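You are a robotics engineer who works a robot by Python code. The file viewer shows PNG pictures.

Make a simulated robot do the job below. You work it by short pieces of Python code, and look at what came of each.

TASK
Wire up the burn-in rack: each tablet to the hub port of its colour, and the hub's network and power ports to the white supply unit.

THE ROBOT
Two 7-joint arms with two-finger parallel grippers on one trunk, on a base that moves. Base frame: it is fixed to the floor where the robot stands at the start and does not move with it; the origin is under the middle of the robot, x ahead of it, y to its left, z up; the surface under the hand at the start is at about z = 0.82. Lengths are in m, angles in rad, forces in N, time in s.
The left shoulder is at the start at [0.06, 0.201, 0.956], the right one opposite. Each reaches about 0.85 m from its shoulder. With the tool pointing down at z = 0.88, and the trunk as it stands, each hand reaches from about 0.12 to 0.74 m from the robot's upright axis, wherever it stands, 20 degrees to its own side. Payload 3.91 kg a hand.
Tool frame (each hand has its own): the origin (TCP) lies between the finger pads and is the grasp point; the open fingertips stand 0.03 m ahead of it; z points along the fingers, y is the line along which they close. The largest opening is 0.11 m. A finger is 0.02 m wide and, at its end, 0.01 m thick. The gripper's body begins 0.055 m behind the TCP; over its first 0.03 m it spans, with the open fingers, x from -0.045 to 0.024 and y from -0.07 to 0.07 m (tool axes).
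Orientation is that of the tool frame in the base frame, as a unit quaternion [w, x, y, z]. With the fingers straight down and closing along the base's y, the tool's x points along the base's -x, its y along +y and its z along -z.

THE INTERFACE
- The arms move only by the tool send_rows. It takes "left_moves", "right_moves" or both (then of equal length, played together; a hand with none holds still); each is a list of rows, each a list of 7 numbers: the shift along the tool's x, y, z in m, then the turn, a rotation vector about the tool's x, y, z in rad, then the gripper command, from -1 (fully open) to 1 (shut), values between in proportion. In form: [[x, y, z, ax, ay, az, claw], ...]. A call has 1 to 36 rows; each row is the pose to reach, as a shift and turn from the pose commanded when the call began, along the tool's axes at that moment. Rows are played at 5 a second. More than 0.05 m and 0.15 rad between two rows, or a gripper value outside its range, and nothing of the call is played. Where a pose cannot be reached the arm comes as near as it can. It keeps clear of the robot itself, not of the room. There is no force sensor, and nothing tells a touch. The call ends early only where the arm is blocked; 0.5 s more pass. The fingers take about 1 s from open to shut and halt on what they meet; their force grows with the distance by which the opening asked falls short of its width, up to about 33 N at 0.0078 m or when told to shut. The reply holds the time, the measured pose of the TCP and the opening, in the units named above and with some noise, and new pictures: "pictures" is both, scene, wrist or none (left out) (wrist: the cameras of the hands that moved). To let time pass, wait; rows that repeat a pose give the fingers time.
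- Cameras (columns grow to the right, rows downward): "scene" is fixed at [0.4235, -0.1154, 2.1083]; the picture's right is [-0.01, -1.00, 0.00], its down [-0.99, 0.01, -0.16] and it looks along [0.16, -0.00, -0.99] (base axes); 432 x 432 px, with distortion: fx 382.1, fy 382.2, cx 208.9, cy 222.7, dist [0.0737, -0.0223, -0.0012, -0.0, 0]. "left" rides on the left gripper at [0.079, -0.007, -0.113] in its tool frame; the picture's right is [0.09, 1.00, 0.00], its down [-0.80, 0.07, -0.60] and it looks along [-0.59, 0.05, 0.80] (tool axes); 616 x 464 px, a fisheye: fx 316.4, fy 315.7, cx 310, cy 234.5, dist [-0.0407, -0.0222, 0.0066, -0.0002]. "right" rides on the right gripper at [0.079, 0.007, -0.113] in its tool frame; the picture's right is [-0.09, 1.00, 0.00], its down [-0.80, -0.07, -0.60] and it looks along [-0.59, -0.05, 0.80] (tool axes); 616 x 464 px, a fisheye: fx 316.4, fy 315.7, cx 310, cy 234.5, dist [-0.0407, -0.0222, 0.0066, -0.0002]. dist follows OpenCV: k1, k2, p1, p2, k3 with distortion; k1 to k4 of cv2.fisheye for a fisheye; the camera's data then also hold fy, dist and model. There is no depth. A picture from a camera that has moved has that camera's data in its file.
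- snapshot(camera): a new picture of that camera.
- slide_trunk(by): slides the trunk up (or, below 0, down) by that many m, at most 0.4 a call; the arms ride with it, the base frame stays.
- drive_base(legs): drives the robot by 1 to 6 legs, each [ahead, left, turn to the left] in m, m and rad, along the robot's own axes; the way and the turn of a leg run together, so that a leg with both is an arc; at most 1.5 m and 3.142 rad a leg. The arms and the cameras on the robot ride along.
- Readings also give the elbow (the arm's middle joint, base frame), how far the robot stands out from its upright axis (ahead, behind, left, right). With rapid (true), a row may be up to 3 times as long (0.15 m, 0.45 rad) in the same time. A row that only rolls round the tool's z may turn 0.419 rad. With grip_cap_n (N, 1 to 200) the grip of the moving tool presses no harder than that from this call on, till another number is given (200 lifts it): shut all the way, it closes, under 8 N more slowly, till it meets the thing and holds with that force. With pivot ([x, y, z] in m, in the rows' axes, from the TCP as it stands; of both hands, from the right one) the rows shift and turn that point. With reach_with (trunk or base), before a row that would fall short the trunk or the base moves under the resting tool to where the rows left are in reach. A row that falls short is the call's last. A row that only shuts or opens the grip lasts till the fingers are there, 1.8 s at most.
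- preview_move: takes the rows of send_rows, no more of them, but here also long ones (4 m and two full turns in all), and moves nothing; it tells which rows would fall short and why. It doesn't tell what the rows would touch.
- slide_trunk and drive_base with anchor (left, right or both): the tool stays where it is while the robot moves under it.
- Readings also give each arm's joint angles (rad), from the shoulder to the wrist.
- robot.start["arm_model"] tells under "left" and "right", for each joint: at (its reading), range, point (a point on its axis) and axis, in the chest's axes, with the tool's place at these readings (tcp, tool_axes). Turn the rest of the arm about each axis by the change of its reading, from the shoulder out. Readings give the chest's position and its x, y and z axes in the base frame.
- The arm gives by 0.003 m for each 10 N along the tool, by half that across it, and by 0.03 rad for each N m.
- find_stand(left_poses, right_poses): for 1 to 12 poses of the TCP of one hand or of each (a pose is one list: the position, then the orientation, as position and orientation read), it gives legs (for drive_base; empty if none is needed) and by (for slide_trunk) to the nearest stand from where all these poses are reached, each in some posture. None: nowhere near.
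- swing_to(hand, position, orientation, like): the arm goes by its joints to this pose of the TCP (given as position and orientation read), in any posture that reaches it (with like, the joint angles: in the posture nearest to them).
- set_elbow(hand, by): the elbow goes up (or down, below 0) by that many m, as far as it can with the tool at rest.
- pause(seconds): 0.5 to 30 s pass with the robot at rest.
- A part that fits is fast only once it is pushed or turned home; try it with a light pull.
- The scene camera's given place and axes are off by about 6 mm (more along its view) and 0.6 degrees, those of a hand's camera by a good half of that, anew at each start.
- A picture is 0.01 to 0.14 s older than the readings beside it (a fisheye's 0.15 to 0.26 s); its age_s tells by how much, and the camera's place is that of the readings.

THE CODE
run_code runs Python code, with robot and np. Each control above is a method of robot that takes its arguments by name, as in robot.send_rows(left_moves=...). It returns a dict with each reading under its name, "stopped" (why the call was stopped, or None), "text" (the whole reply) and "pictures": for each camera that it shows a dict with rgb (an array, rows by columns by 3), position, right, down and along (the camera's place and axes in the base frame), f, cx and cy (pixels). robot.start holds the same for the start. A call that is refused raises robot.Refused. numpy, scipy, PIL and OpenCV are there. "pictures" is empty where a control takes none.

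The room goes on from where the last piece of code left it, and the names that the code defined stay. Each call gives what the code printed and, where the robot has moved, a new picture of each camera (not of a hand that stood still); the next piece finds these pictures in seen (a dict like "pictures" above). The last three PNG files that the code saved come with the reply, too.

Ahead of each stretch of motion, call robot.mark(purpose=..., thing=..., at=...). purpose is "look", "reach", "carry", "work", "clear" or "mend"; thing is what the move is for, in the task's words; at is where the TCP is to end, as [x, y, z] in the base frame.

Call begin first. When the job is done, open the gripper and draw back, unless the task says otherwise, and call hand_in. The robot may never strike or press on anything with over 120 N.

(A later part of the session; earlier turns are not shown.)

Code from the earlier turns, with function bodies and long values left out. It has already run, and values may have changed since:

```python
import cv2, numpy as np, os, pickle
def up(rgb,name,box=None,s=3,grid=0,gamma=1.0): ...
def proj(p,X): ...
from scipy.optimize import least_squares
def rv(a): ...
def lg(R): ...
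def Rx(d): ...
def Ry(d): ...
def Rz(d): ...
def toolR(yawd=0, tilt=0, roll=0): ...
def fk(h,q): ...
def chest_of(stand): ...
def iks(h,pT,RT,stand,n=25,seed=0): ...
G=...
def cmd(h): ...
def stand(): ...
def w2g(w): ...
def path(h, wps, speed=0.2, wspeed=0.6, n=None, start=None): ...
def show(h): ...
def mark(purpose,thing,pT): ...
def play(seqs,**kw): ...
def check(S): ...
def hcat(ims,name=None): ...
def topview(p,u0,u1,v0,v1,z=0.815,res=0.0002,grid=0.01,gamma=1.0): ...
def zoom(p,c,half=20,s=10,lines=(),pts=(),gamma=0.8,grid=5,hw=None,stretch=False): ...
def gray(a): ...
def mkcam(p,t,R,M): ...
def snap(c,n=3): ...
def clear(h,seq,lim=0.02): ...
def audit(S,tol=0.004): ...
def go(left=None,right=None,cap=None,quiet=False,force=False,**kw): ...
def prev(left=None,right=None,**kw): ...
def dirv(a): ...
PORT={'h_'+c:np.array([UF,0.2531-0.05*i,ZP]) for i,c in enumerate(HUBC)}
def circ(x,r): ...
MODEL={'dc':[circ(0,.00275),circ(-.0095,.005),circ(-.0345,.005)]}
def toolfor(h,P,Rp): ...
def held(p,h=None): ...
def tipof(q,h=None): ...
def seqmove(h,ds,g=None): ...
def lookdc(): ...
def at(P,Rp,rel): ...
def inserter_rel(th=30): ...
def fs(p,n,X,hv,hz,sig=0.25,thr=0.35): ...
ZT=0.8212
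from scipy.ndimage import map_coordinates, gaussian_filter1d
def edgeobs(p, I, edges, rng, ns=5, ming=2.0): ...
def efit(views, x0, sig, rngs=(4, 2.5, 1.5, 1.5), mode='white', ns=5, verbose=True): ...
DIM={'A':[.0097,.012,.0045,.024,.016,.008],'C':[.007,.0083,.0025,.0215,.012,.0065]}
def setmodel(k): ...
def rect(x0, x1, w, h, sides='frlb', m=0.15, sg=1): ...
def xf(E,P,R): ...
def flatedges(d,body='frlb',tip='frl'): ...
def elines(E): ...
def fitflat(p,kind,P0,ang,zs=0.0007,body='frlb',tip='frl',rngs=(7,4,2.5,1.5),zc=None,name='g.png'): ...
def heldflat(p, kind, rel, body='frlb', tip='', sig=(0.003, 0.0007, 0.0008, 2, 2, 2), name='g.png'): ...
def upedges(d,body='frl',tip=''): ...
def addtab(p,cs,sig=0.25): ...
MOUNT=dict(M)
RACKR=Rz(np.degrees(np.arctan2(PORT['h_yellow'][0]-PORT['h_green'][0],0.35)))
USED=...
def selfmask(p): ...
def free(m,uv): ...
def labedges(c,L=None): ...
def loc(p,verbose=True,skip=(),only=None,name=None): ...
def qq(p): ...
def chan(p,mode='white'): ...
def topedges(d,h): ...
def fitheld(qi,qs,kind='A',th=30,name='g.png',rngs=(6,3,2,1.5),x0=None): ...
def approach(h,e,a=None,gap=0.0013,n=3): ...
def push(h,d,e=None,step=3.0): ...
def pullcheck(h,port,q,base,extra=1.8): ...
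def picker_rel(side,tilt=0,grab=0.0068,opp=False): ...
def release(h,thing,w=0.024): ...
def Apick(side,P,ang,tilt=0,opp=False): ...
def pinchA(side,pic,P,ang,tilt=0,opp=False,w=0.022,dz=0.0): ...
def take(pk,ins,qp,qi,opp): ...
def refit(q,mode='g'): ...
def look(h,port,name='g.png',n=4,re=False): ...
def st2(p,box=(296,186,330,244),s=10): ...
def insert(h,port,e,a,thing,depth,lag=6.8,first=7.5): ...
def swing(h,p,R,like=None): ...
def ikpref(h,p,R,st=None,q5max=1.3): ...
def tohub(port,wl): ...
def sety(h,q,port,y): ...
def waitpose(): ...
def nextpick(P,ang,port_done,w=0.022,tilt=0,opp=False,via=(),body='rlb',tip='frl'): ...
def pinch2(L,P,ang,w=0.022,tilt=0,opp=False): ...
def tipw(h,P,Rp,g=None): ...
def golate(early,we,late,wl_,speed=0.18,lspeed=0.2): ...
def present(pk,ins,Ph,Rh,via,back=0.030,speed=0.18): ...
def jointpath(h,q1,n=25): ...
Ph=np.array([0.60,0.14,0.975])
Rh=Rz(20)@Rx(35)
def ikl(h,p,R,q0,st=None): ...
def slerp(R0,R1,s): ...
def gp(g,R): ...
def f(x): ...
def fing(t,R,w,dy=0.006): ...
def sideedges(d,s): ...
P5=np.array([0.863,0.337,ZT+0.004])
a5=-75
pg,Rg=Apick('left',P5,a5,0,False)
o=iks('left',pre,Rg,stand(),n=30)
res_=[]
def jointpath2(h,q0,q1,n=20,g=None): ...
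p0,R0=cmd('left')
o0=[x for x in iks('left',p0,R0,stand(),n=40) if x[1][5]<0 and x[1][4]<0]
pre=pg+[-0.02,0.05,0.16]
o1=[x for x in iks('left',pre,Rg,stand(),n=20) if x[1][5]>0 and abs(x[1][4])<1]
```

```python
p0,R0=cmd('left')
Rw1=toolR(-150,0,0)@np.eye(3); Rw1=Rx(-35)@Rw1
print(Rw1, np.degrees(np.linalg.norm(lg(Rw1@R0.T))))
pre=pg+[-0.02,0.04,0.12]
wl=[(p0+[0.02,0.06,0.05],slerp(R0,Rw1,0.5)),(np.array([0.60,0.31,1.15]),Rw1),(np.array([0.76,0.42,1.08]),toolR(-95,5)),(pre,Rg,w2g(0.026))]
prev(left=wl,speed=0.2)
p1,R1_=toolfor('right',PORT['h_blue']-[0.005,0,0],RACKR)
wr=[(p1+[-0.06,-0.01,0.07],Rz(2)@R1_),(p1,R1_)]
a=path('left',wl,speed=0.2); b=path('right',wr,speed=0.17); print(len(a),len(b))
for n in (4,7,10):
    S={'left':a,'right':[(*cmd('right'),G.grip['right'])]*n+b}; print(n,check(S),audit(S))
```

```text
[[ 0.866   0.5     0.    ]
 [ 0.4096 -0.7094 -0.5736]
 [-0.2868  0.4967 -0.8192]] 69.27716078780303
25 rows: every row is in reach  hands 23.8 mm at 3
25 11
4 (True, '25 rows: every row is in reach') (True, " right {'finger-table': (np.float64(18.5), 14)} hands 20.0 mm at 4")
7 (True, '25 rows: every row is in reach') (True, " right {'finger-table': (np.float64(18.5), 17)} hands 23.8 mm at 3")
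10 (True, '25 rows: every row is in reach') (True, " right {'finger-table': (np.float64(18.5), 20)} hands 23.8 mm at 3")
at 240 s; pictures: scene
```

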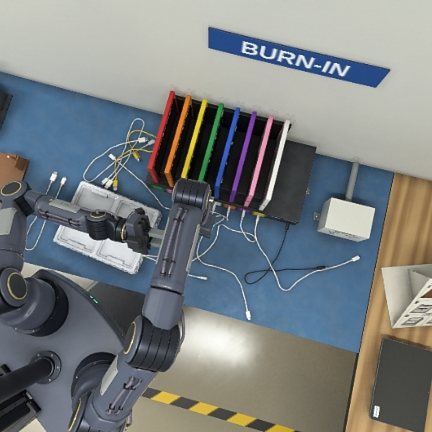

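```python
mark('carry','USB-A plug to the blue hub port',toolfor('right',PORT['h_blue']+[0.009,0,0],RACKR)[0])
b=path('right',wr,speed=0.14)
S={'left':a,'right':[(*cmd('right'),G.grip['right'])]*9+b}
play(S); show('left'); show('right')
q,e,a_=look('right','h_blue',re=True)
L=snap('left',4); topview(L,0.97,0.64,0.56,0.26,z=ZT+0.003,res=0.0003).save('a.png')
```

```text
left t=246.1 p [0.8447 0.3745 0.9715] err mm [0.9 0.5 0.3] deg [ 0.11  0.2  -0.21] w 0.0251 elb [0.6  0.57 1.2 ] q [ 0.64  1.1   1.    0.9  -1.2   1.51 -0.63]
right t=246.1 p [0.6575 0.1072 0.8698] err mm [-0.4  2.4 -1.1] deg [-0.1   0.17  0.26] w 0.0068 elb [0.34 0.08 1.28] q [-0.38  1.19 -0.02  1.35 -0.66  0.31  0.33]
  refit mm [-0.31 -0.7 ] y now -0.46
  pic 135 tip-port mm [-4.78  1.46  0.11] deg [-0.29  0.1   0.15] tool-cmd [-0.1  1.8 -0.4] slots 5 tilt [0.0027, -0.0012]
at 246 s; pictures: scene, right, left, g.png, a.png
```

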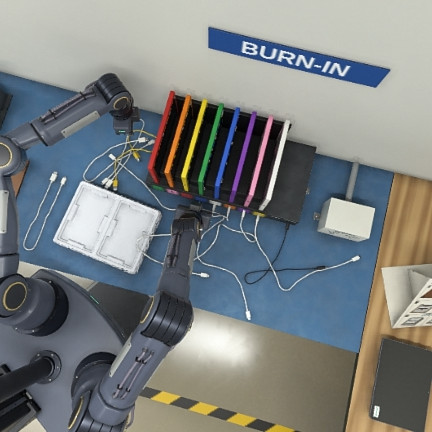

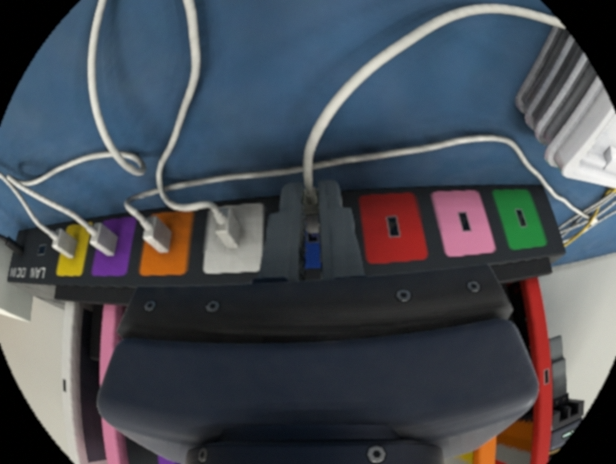

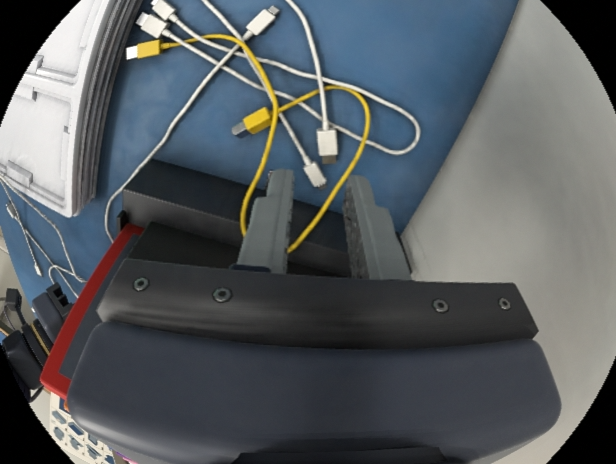

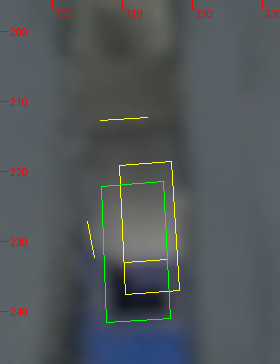

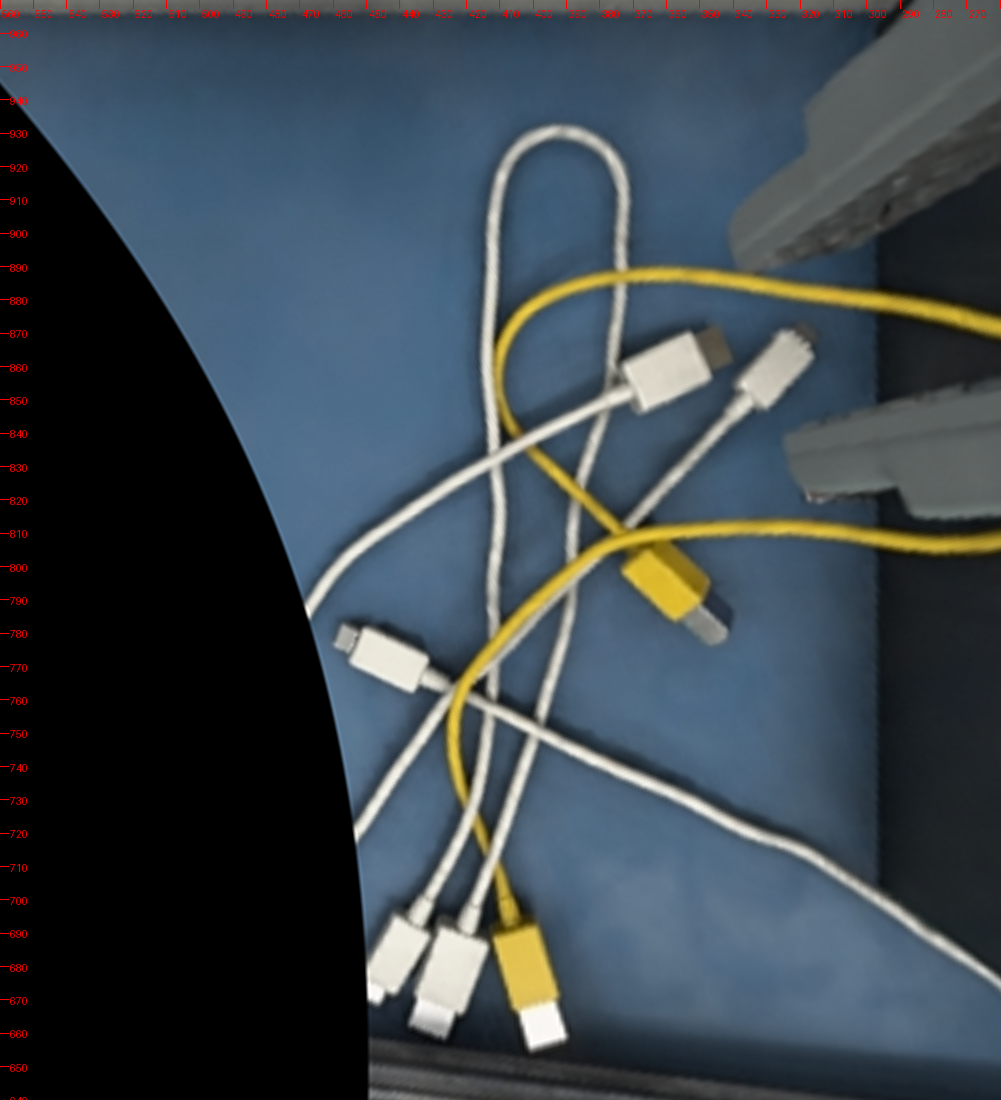

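```python
e,a=sety('right',q,'h_blue',-0.0002)
q,e,base,ok=insert('right','h_blue',e,a,'USB-A plug into the blue hub port',9.5,lag=7.5,first=9)
if ok: q,e,a=pullcheck('right','h_blue',q,base+0.4)
```

```text
pic 137 tip-port mm [-2.28  0.03  0.43] deg [-0.26  0.16  0.15] tool-cmd [-1.   1.8  0. ] slots 6 tilt [0.0028, -0.0013]
  pic 138 tip-port mm [ 5.01 -0.24  0.08] deg [-0.02  0.41  0.11] tool-cmd [-4.9  1.5  0.3] slots 6 tilt [0.0018, -0.0007]
  pic 139 tip-port mm [ 9.48 -0.26  0.19] deg [0.05 0.67 0.09] tool-cmd [-8.5  1.4  0.6] slots 6 tilt [0.001, -0.0003]
  pic 140 tip-port mm [ 9.5  -0.28  0.24] deg [0.09 0.08 0.08] tool-cmd [1.  1.4 0.2] slots 6 tilt [0.0031, -0.0012]
at 250 s; pictures: scene, right, g.png
```

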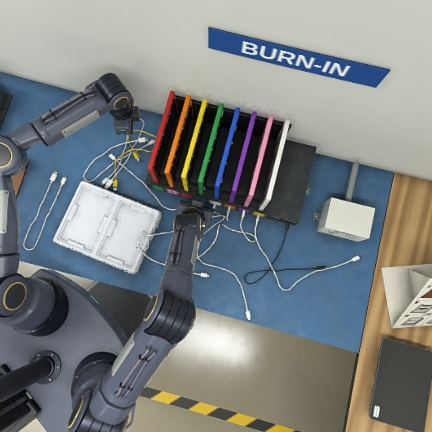

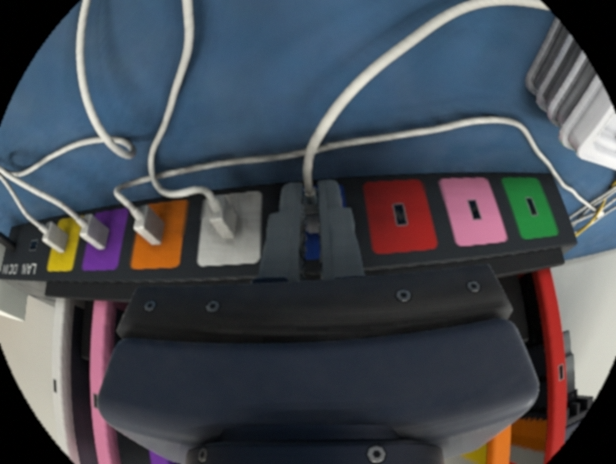

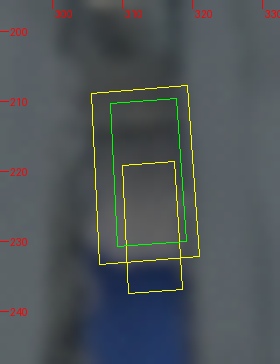

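```python
USED.add('h_blue')
L=snap('left',6); S=snap('scene',6)
P5,a5=fitflat(L,'A',[0.867,0.344],-64,zs=0.001,body='frlb',tip='',name='a.png')
topview(L,0.90,0.77,0.43,0.29,z=ZT+0.006,res=0.00014).save('b.png')
topview(S,0.92,0.76,0.44,0.27,z=ZT+0.006,res=0.0002).save('c.png')
print(L['position'],S['position'])
```

```text
fit [  0.8667   0.3415   0.8224 -63.8958] sd [0.0004 0.0005 0.0015 0.798 ] n 20 edge res {'0.0': -0.19, '0.1': 0.05, '0.2': 0.04, '0.3': -0.18}
[0.8155 0.4427 1.0805] [0.4382 0.0034 2.0947]
at 250 s; pictures: a.png, b.png, c.png
```

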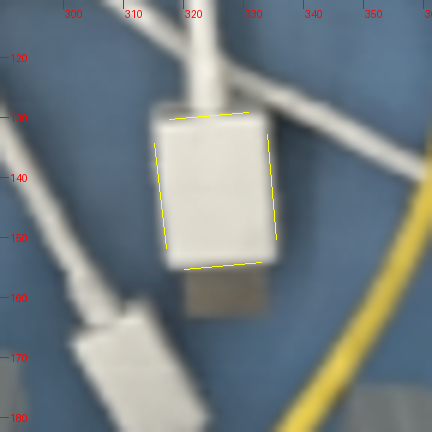

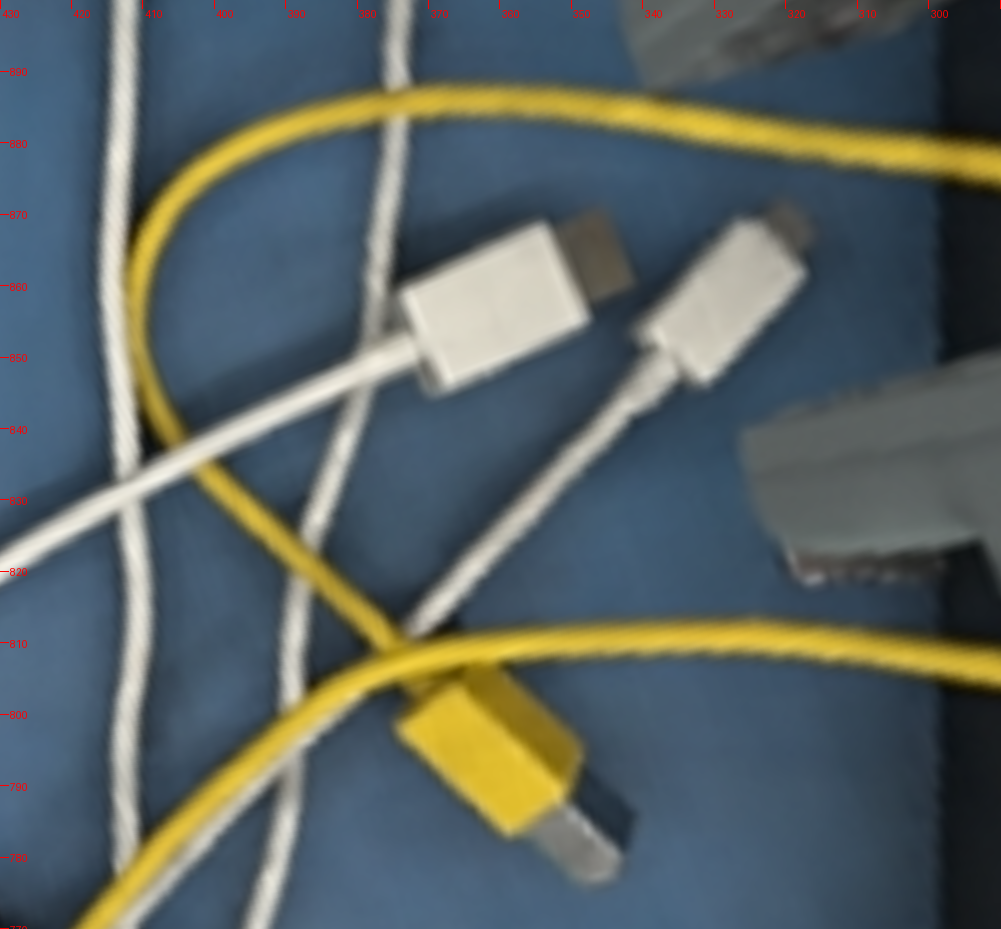

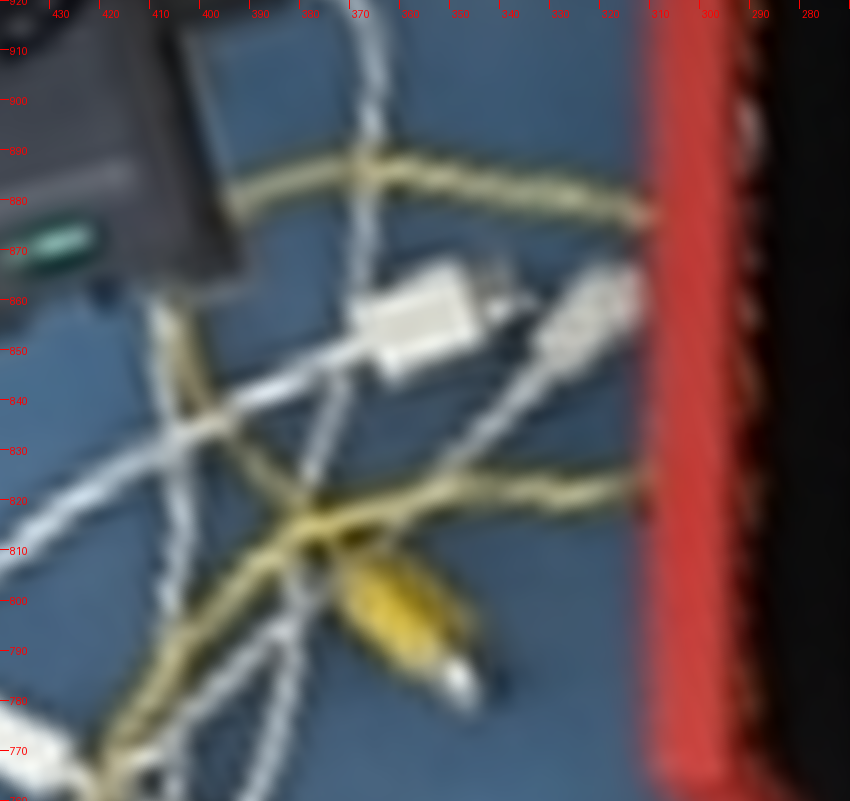

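```python
La=L
print(Ph,np.degrees(lg(Rh)))
pg,Rg=Apick('left',[0.866,0.343,ZT+0.004],-64,0,False); n5=dirv(-64+90); d5=dirv(-64)
pre=pg-0.016*d5-0.008*n5+[0,0,0.062]
wr=[release('right','USB-A plug in the blue hub port'),waitpose()]
mark('reach','USB-A plug of the next white cable',pg)
go(left=[(pre,Rg,w2g(0.021))],right=wr,speed=0.15)
L=snap('left',6)
up(L['rgb'],'a.png',s=2,grid=50)
topview(L,0.92,0.77,0.44,0.29,z=ZT+0.006,res=0.00015).save('b.png')
```

```text
[0.6   0.14  0.975] [34.6394  6.1079 19.3717]
clear:  right {'finger-hub': (np.float64(11.2), 0), 'finger-tablets': (np.float64(19.5), 0)}
left t=253.7 p [0.8523 0.3527 0.9124] err mm [-0.8  1.7 -0.8] deg [-0.16  0.2   0.06] w 0.0209 elb [0.61 0.55 1.16] q [ 0.6   1.22  0.95  0.82 -1.24  1.43 -0.44]
right t=253.7 p [0.5406 0.0587 1.0537] err mm [-1.9 -1.3 -0.7] deg [-0.38 -0.04  0.1 ] w 0.0228 elb [ 0.18 -0.09  1.28] q [ 0.39  0.9   0.82  1.43 -0.21  1.02 -0.42]
at 254 s; pictures: scene, right, left, a.png, b.png
```

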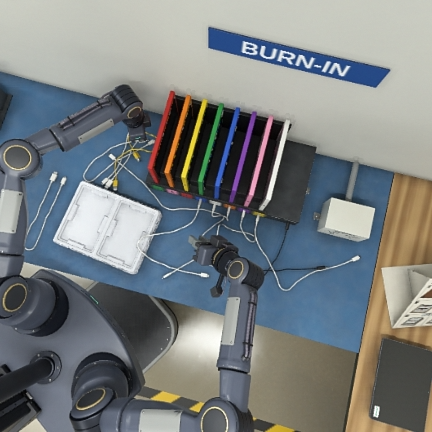

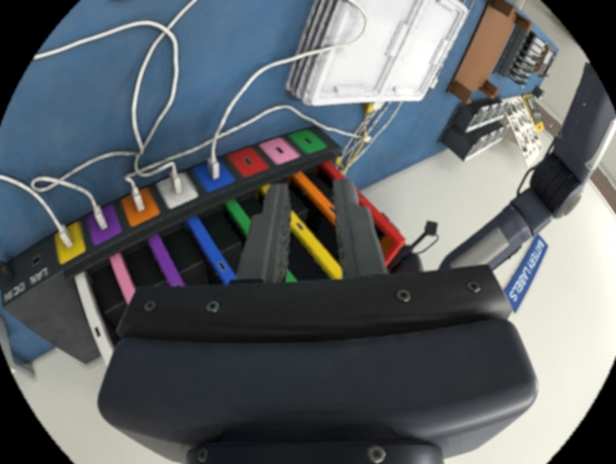

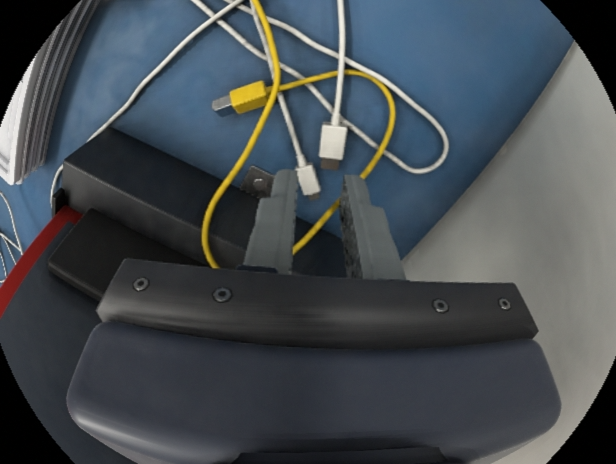

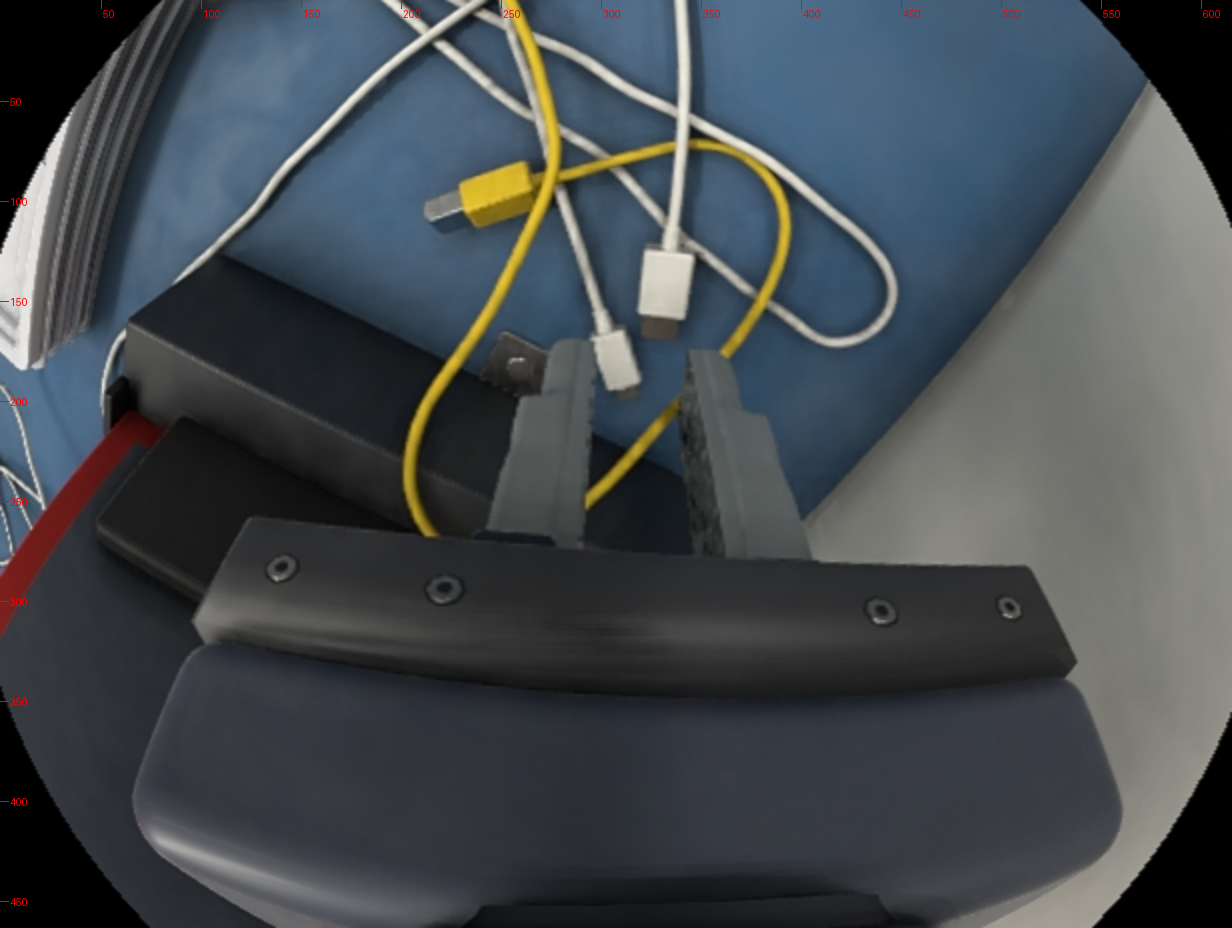

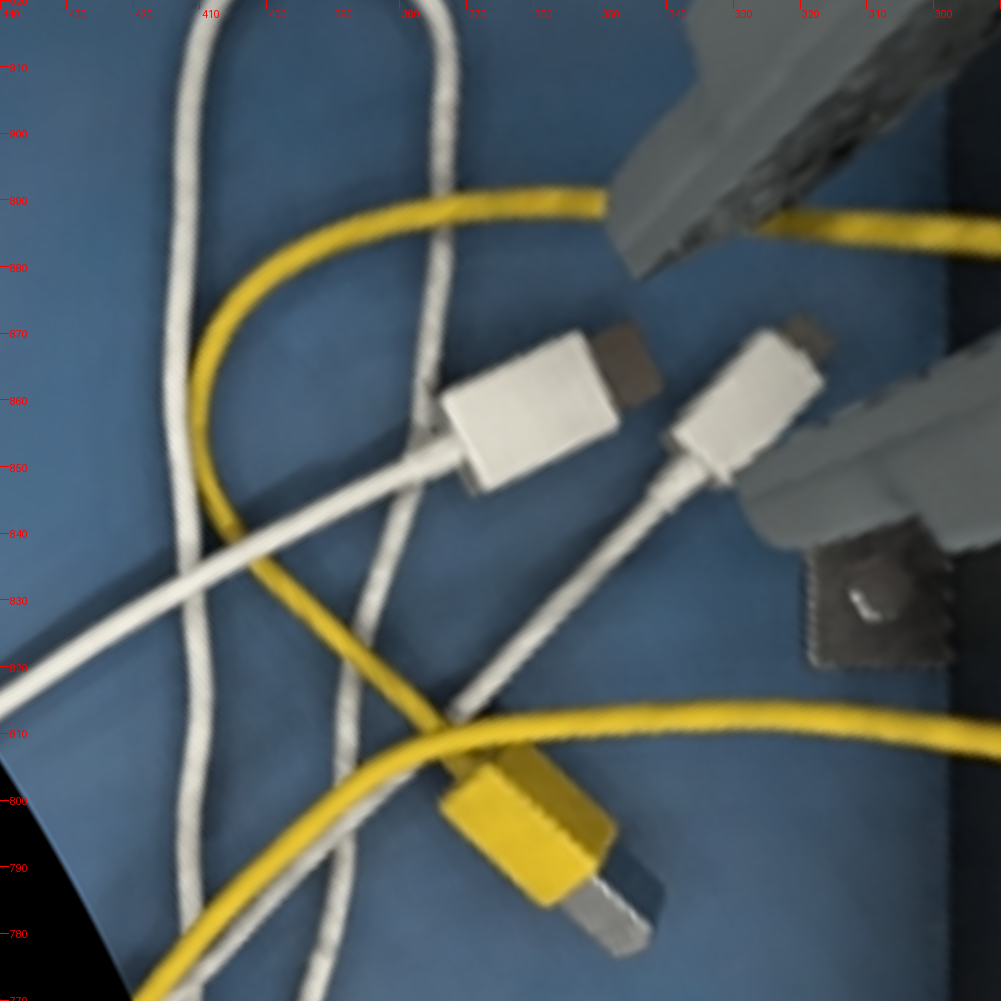

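```python
def fitlying(p,kind,P0,ang,pit=0,rol=0,body='frlb',tip='',sig=(.005,.005,8,8,8),rngs=(5,3,2,1.5),name='g.png',mode='white',lift=0):
    d=DIM[kind]; C_=np.array([[x,y*w/2,z*t/2] for x,w,t in((0,d[1],d[2]),(-d[0],d[4],d[5]),(-d[0]-d[3],d[4],d[5])) for y in(-1,1) for z in(-1,1)])
    def pose(x):
        R=Rz(x[2])@Ry(x[3])@Rx(x[4]); return np.array([x[0],x[1],ZT+lift-(C_@R.T)[:,2].min()]),R
    f=lambda x:xf(flatedges(d,body,'')+(rect(0,-d[0]*0.7,d[1],d[2]/2,tip,sg=0) if tip else []),*pose(x))
    x=efit([(p,f)],[P0[0],P0[1],ang,pit,rol],sig,rngs,mode=mode); P,R=pose(x)
    if name: zoom(p,proj(p,P-0.016*R[:,0])[0],32,9,hw=26,lines=[l@(R@Rx(-90)).T+P for l in MODEL[kind]],grid=10).save(name)
    return P,R,x
P5,R5,x5=fitlying(L,'A',[0.867,0.343],-64,8,0,tip='frl',name='a.png'); print(P5,x5)
zoom(L,proj(L,P5-0.016*R5[:,0])[0],32,9,hw=26,grid=10).save('b.png')
```

```text
fit [  0.867    0.3427 -63.3974   5.2882  -0.    ] sd [0.0002 0.0002 0.3412 0.7321 2.4249] n 35 edge res {'0.0': 0.34, '0.1': -0.08, '0.2': -0.09, '0.3': 0.06, '0.4': -0.16, '0.5': -0.17, '0.6': -0.17}
[0.867  0.3427 0.8243] [  0.867    0.3427 -63.3974   5.2882  -0.    ]
at 254 s; pictures: a.png, b.png
```

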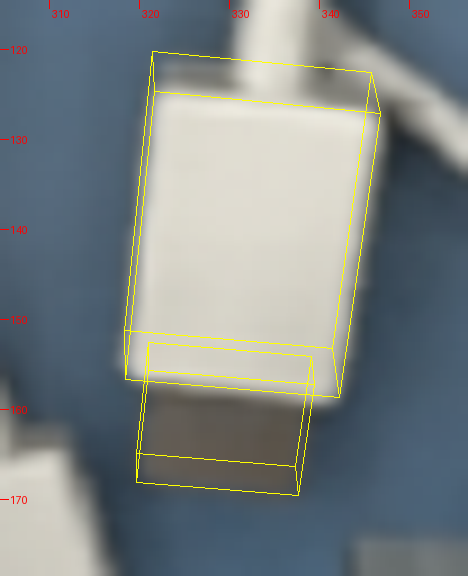

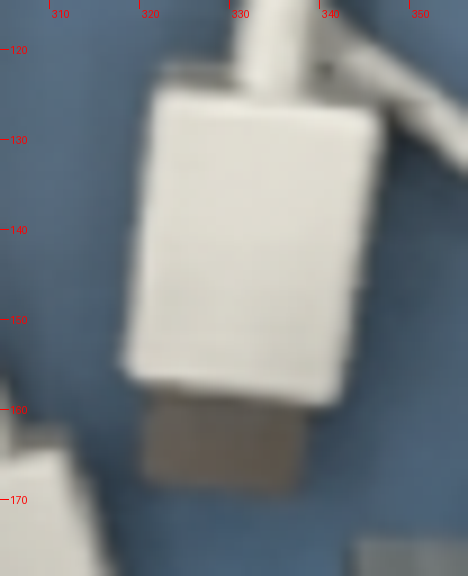

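```python
a5=x5[2]; d5=dirv(a5); n5=dirv(a5+90)
pg,Rg=Apick('left',[P5[0],P5[1],ZT+0.004],a5,0,False); err=L['T'][0]-L['cmd'][0]; print(err)
def fa(a,n,h): return pg-err+(a-3.2)*1e-3*d5+n*1e-3*n5+[0,0,h*1e-3]
go(left=[(fa(-18,-8,24),Rg),(fa(-18,0,13.5),Rg,w2g(0.020))],speed=0.07)
L=snap('left',5)
P5b,R5b,x5b=fitlying(L,'A',P5,a5,5,0,tip='',name='a.png'); t,R=L['T']; print('plug in tool',R.T@(P5b-t), x5b)
up(L['rgb'],'b.png',box=(180,40,460,300),s=4,grid=20)
```

```text
[-0.0001  0.0002 -0.0007]
clear:  left {'finger-table': (np.float64(14.2), 5)}
left t=255.2 p [0.8571 0.3592 0.8653] err mm [-2.   0.6 -0.1] deg [-0.09 -0.21 -0.13] w 0.0209 elb [0.61 0.55 1.14] q [ 0.61  1.3   0.94  0.78 -1.28  1.37 -0.45]
fit [  0.8662   0.3423 -64.2082   3.0185   2.6295] sd [0.0002 0.0002 0.5583 0.6128 1.7834] n 20 edge res {'0.0': -0.01, '0.1': -0.13, '0.2': -0.15, '0.3': -0.02}
plug in tool [-0.0176 -0.0006  0.0401] [  0.8662   0.3423 -64.2082   3.0185   2.6295]
at 255 s; pictures: scene, left, a.png, b.png
```

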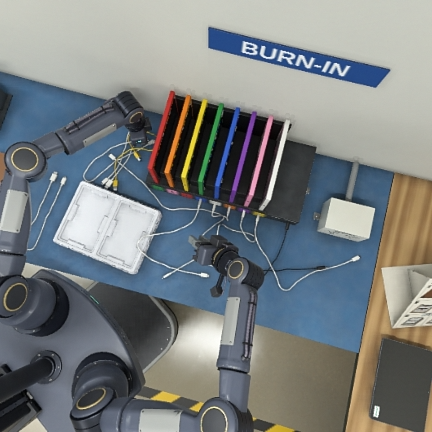

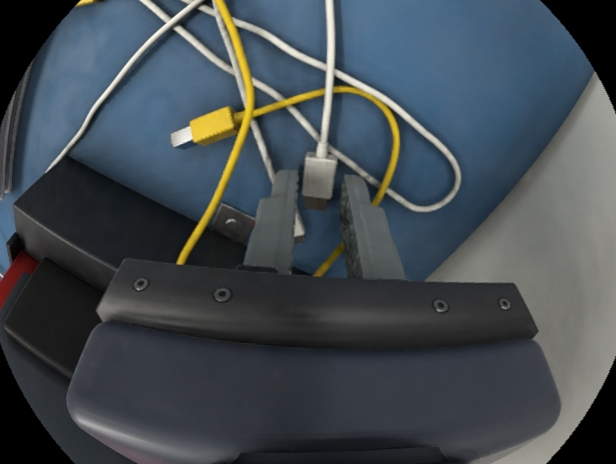

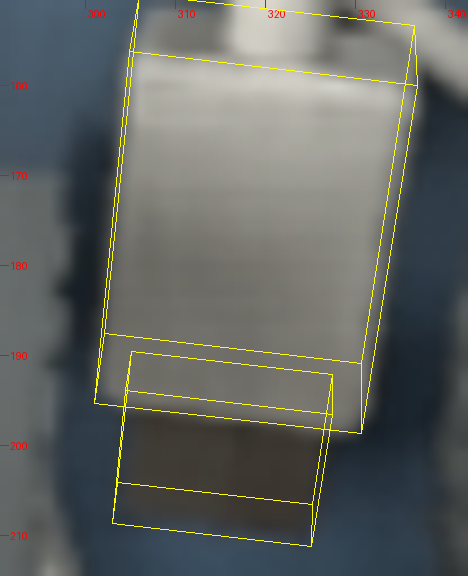

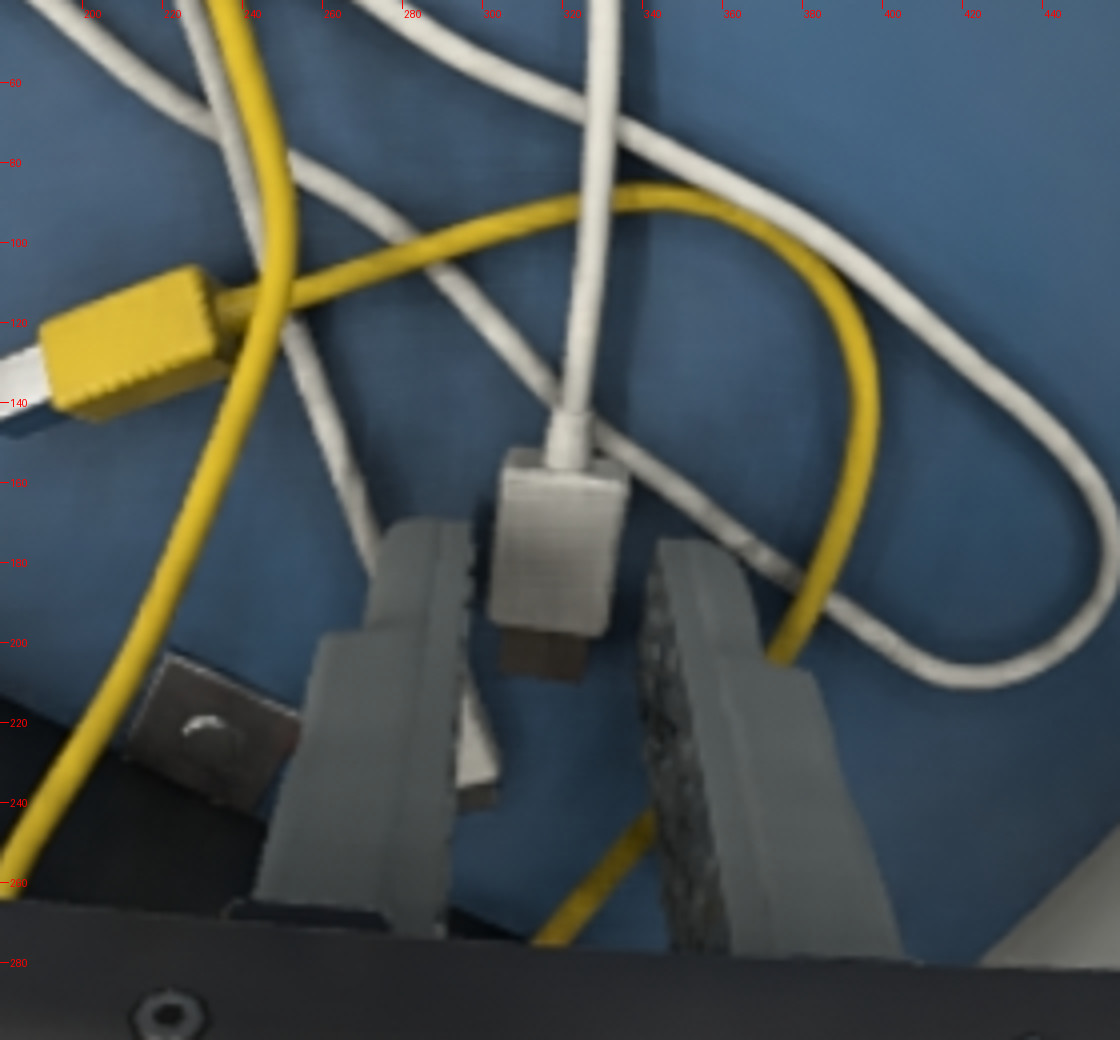

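```python
p0,R0=cmd('left')
seqmove('left',[[0,0,-6],0.5*d5+[0,0,-11.5],4*d5+[0,0,-13.2],12*d5+[0,0,-13.2],19*d5+[0,0,-13.2],21*d5+[0,0,-13.4]])
show('left'); L=snap('left',5)
up(L['rgb'],'b.png',box=(180,40,460,300),s=4,grid=20)
P5c,R5c,x5c=fitlying(L,'A',P5b,x5b[2],3,0,body='rlb',tip='',name='a.png'); t,R=L['T']; print('plug in tool',R.T@(P5c-t), x5c)
```

```text
left t=256.8 p [0.8668 0.3436 0.8558] err mm [-1.6  3.8  3.8] deg [ 0.03  0.36 -0.13] w 0.0213 elb [0.61 0.52 1.12] q [ 0.54  1.36  0.92  0.63 -1.27  1.39 -0.51]
fit [  0.8658   0.3407 -64.3992   0.      -0.8145] sd [0.0006 0.0008 0.7697 5.0558 4.3509] n 15 edge res {'0.0': -0.36, '0.1': -0.29, '0.2': 0.03}
plug in tool [ 0.0006 -0.002   0.0287] [  0.8658   0.3407 -64.3992   0.      -0.8145]
at 257 s; pictures: scene, left, b.png, a.png
```

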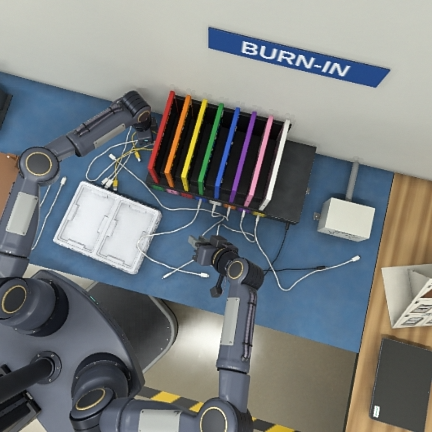

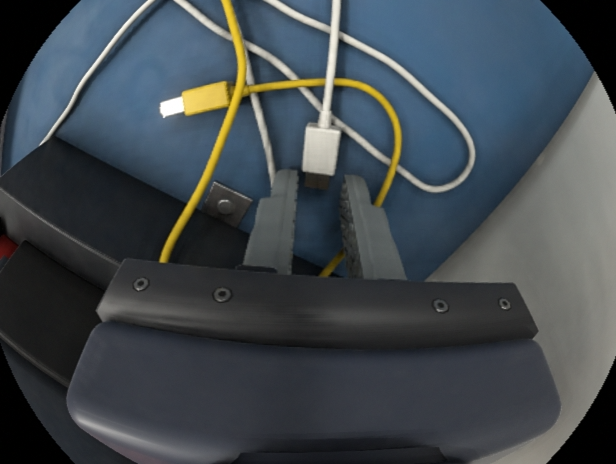

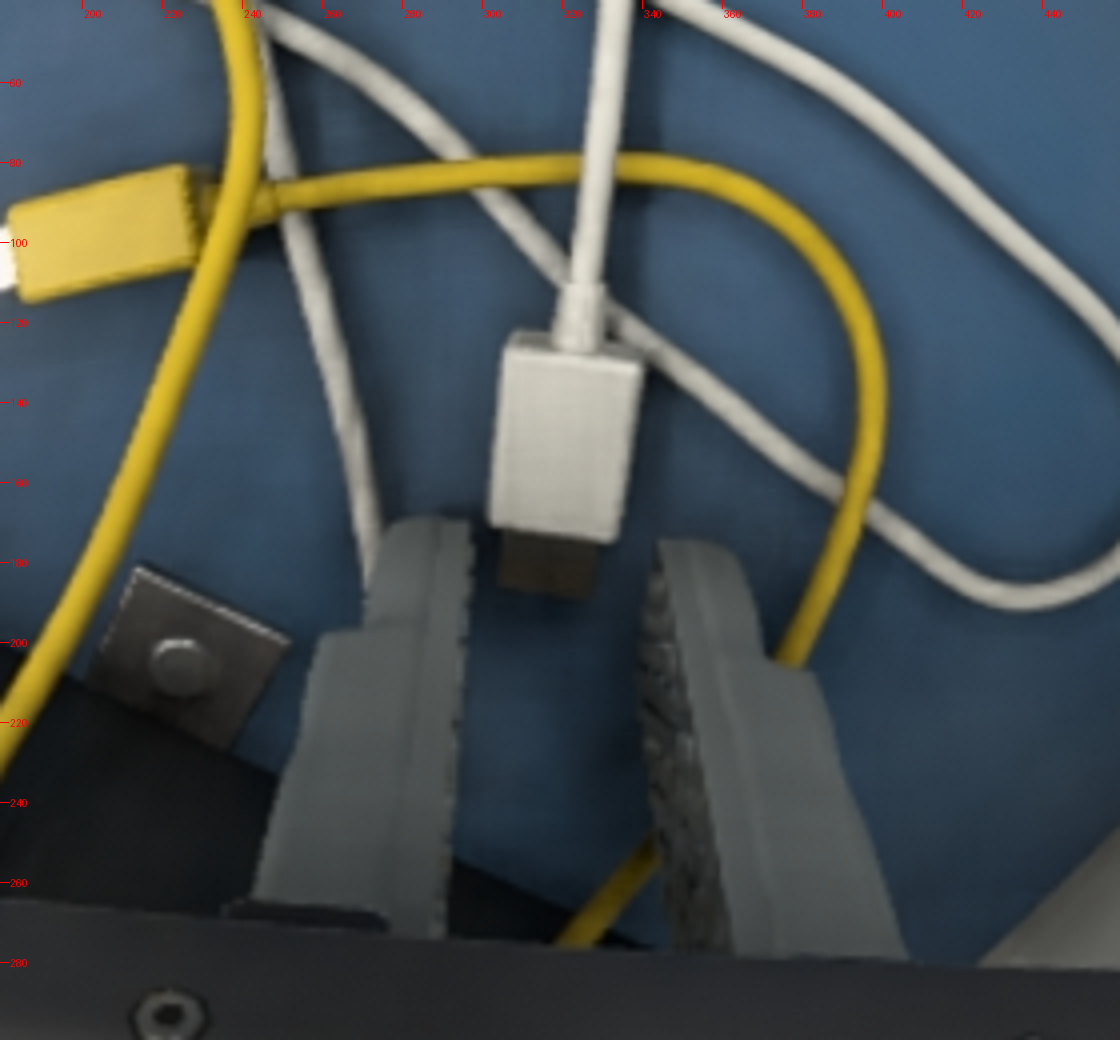

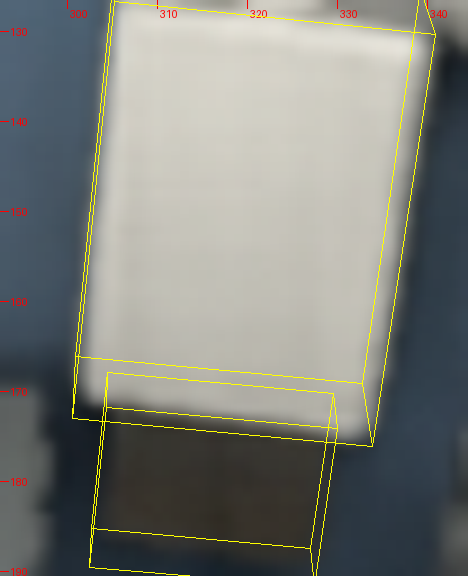

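```python
p0,R0=cmd('left')
play({'left':[(p0+[0,0,0.001],R0,w2g(0.0155)),(p0+0.0008*n5,R0,w2g(0.0155))]})
show('left'); L=snap('left',5)
up(L['rgb'],'b.png',box=(180,40,460,300),s=4,grid=20)
```

```text
left t=257.6 p [0.8682 0.341  0.8544] err mm [-1.   0.9  2.4] deg [ 0.29  0.37 -0.04] w 0.0156 elb [0.61 0.51 1.12] q [ 0.53  1.36  0.92  0.63 -1.27  1.39 -0.5 ]
at 258 s; pictures: scene, left, b.png
```

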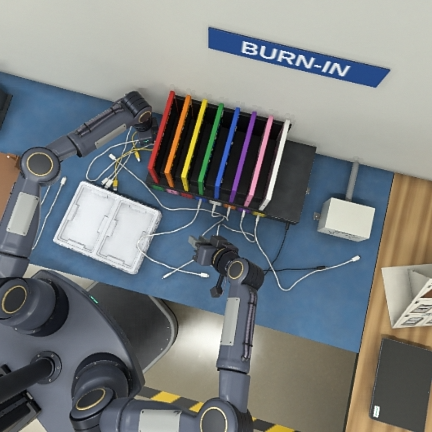

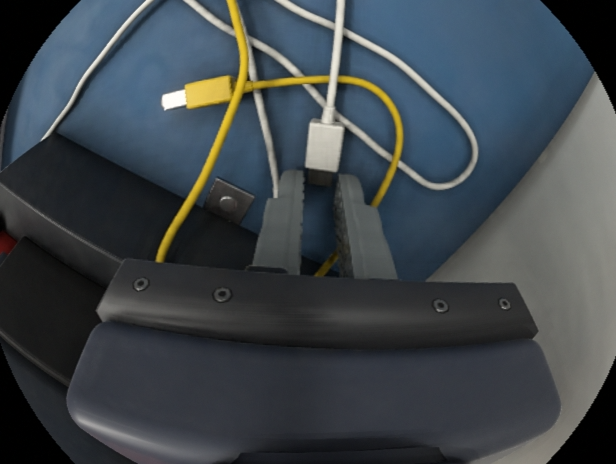

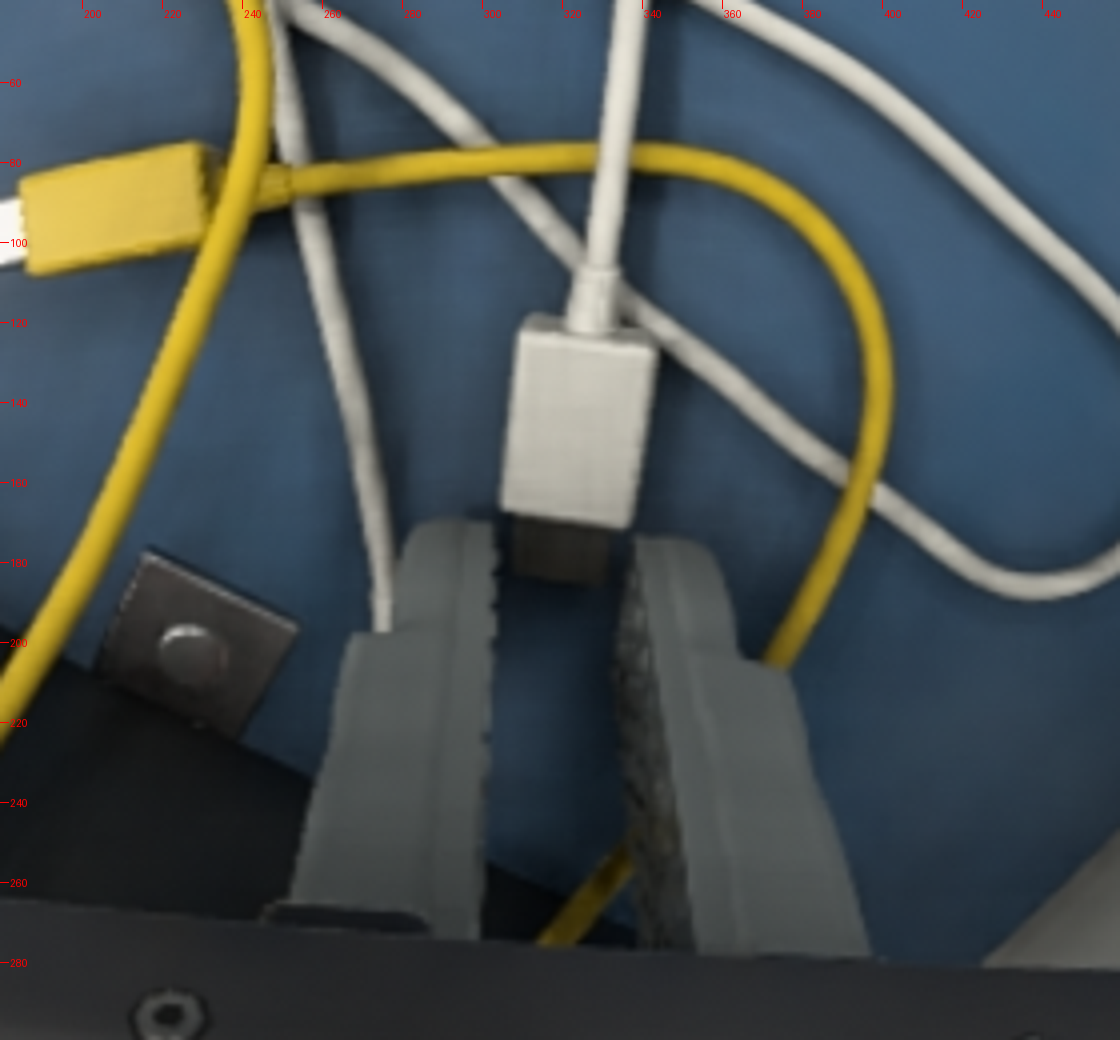

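```python
rel0=(np.array([0.0032,0,0.026]),Rg.T@Rz(a5))
relA=heldflat(L,'A',rel0,body='frlb',tip='',sig=(.003,.002,.004,.5,2,2),name='f.png'); print(relA)
for p in G.pics:
    if p['cam']=='left' and 0.0095<p['w']<0.0125 and p['cmd'][0][2]<0.86:
        print(p['id'],p['cmd'][0],p['tool'][0]-p['cmd'][0]); 
        try: print(heldflat(p,'A',rel0,body='frlb',tip='',sig=(.003,.002,.004,.5,2,2),name=None)[0])
        except Exception as ex: print(ex)
print(L['cmd'][0],L['tool'][0]-L['cmd'][0],L['T'][0]-L['cmd'][0])
```

```text
fit [ 0.0011 -0.0005 -0.0062  0.277   1.7019 -1.0746] sd [0.0003 0.0002 0.0005 0.5504 0.9134 0.4529] n 20 edge res {'0.0': 0.01, '0.1': 0.02, '0.2': 0.02, '0.3': 0.02}
(array([ 0.0021, -0.0005,  0.0322]), array([[-0.9994, -0.0188, -0.0297],
       [-0.0187,  0.9998, -0.0051],
       [ 0.0297, -0.0046, -0.9995]]))
Traceback (most recent call last):
  File "code134", line 4, in <module>
    if p['cam']=='left' and 0.0095<p['w']<0.0125 and p['cmd'][0][2]<0.86:
       ~^^^^^^^
KeyError: 'cam'
at 258 s; pictures: f.png
```

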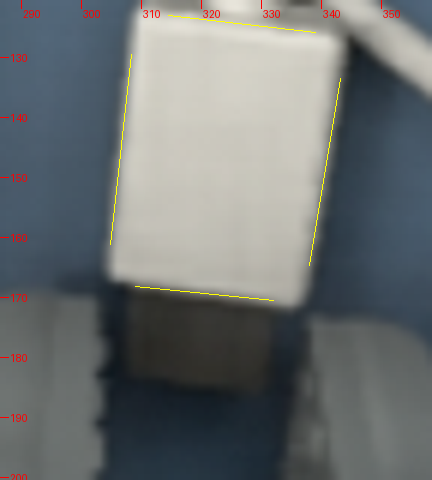

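```python
ims=[]
for p in G.pics:
    if p.get('cam')=='left' and 0.0095<p.get('w',1)<0.0125 and p['cmd'][0][2]<0.86:
        print(p['id'],p['cmd'][0],p['tool'][0]-p['cmd'][0]); 
        try: print(heldflat(p,'A',rel0,body='frlb',tip='',sig=(.003,.002,.004,.5,2,2),name=None)[0])
        except Exception as ex: print(ex)
        ims.append(zoom(p,(322,155),45,5,hw=30,grid=10))
print(L['cmd'][0],L['tool'][0]-L['cmd'][0],L['T'][0]-L['cmd'][0])
hcat(ims[-3:]+[zoom(L,(322,155),45,5,hw=30,grid=10)],'a.png')
```

```text
55 [0.3986 0.1283 0.8493] [ 0.0029 -0.0008  0.0011]
fit [ 0.0014  0.      0.0012 -0.0166  0.0875  0.5555] sd [0.0017 0.002  0.0035 0.4985 1.9951 1.4743] n 5 edge res {'0.0': 0.0}
[0.0018 0.     0.0248]
70 [0.8235 0.731  0.8515] [-0.0002  0.0002 -0.0018]
fit [-0.0012 -0.0003 -0.0008  0.1736  0.1106 -1.7313] sd [0.0003 0.0002 0.0005 0.5178 1.0554 0.5023] n 20 edge res {'0.0': 0.01, '0.1': -0.01, '0.2': 0.01, '0.3': -0.07}
[ 0.0044 -0.0003  0.0268]
86 [0.7306 0.641  0.8514] [ 0.0001 -0.0001  0.0007]
fit [ 0.0007 -0.     -0.0032  0.0694  1.1412 -0.6667] sd [0.0003 0.0002 0.0005 0.4971 0.9529 0.4512] n 20 edge res {'0.0': -0.06, '0.1': 0.05, '0.2': 0.01, '0.3': -0.19}
[ 0.0025 -0.      0.0292]
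[0.8692 0.3402 0.852 ] [-0.001   0.0009  0.0024] [-0.0004  0.      0.0015]
at 258 s; pictures: a.png
```

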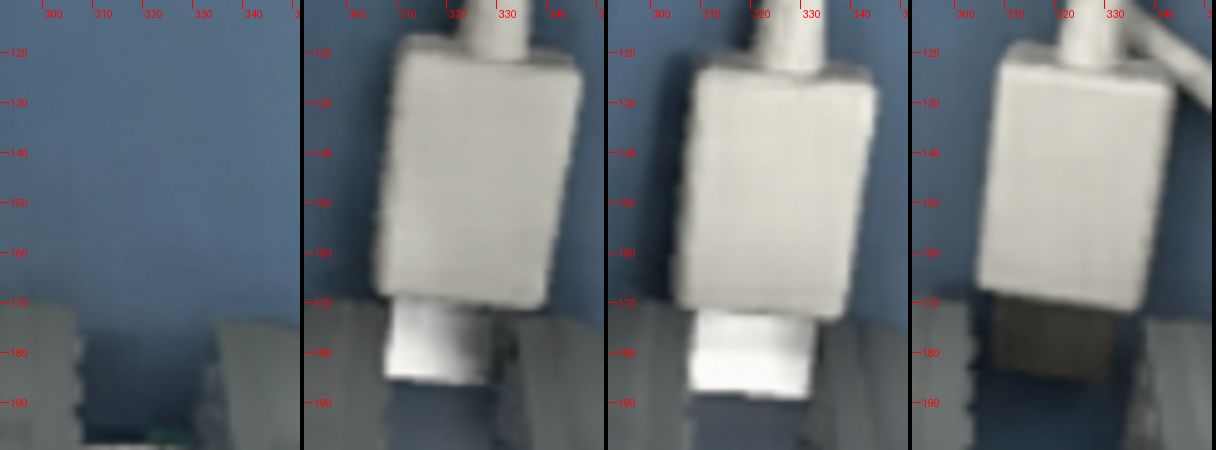

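```python
LP=[p for p in G.pics if p.get('cam')=='left'][-4:]
print([(p['id'],np.round(p['cmd'][0],4),np.round((p['tool'][0]-p['cmd'][0])*1e3,1)) for p in LP])
def align(p0,p1,pts,z,half=0.008,rot=True):
    # shift (mm) and turn of p1's tool so that patches round pts (u,v) on height z match those of p0
    g=np.arange(-half,half,0.0005); O=np.array([[a,b,0] for a in g for b in g])
    I0=cv2.GaussianBlur(gray(p0['rgb']).astype(np.float32),(0,0),1.0); I1=cv2.GaussianBlur(gray(p1['rgb']).astype(np.float32),(0,0),1.0)
    nm=lambda a:(a-a.mean())/(a.std()+2)
    sm=lambda I,uv:map_coordinates(I,[uv[:,1],uv[:,0]],order=1)
    Xs=[O+[q_[0],q_[1],q_[2] if len(q_)>2 else z] for q_ in pts]; A=[nm(sm(I0,proj(p0,X))) for X in Xs]
    t,R=p1['T']
    def f(x):
        c=mkcam(p1,t+x[:3]*1e-3,rv(np.radians(x[3:]))@R,MOUNT[p1['cam']])
        return np.r_[np.concatenate([nm(sm(I1,proj(c,X)))-a for X,a in zip(Xs,A)]),x[3:]/0.05]
    s=least_squares(f,np.zeros(6)+1e-3,diff_step=None,loss='soft_l1',f_scale=0.3,x_scale=[1,1,1,.2,.2,.2],jac='3-point')
    return s.x,t+s.x[:3]*1e-3
pts=[(0.822,0.316,ZT+.002),(0.829,0.309,ZT+0.003),(0.925,0.38),(0.93,0.392),(0.92,0.408),(0.90,0.374),(0.895,0.411)]
for p in LP[1:]:
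    x,t=align(LP[0],p,pts,ZT+0.002); print(p['id'],x,'tool-cmd',np.round((t-p['cmd'][0])*1e3,1),'tip height',round((t[2]-0.03-ZT)*1e3,1))
```

```text
[(143, array([0.8532, 0.351 , 0.9132]), array([-0.8,  1.7, -0.8])), (144, array([0.8591, 0.3586, 0.8654]), array([-2. ,  0.6, -0.1])), (145, array([0.8685, 0.3398, 0.852 ]), array([-1.6,  3.8,  3.8])), (146, array([0.8692, 0.3402, 0.852 ]), array([-1. ,  0.9,  2.4]))]
144 [-1.1656  0.6638  1.6562  0.0028 -0.6307  0.0288] tool-cmd [-1.4  0.5  1.4] tip height 15.6
145 [-1.7428  0.7563  2.267   0.0039 -2.8952  0.9902] tool-cmd [-2.3  2.   4.2] tip height 5.0
146 [-1.4681 -0.6401  2.9228  0.009  -1.413   0.4299] tool-cmd [-1.9 -0.6  4.4] tip height 5.2
at 258 s; pictures: none, as the robot has not moved
```

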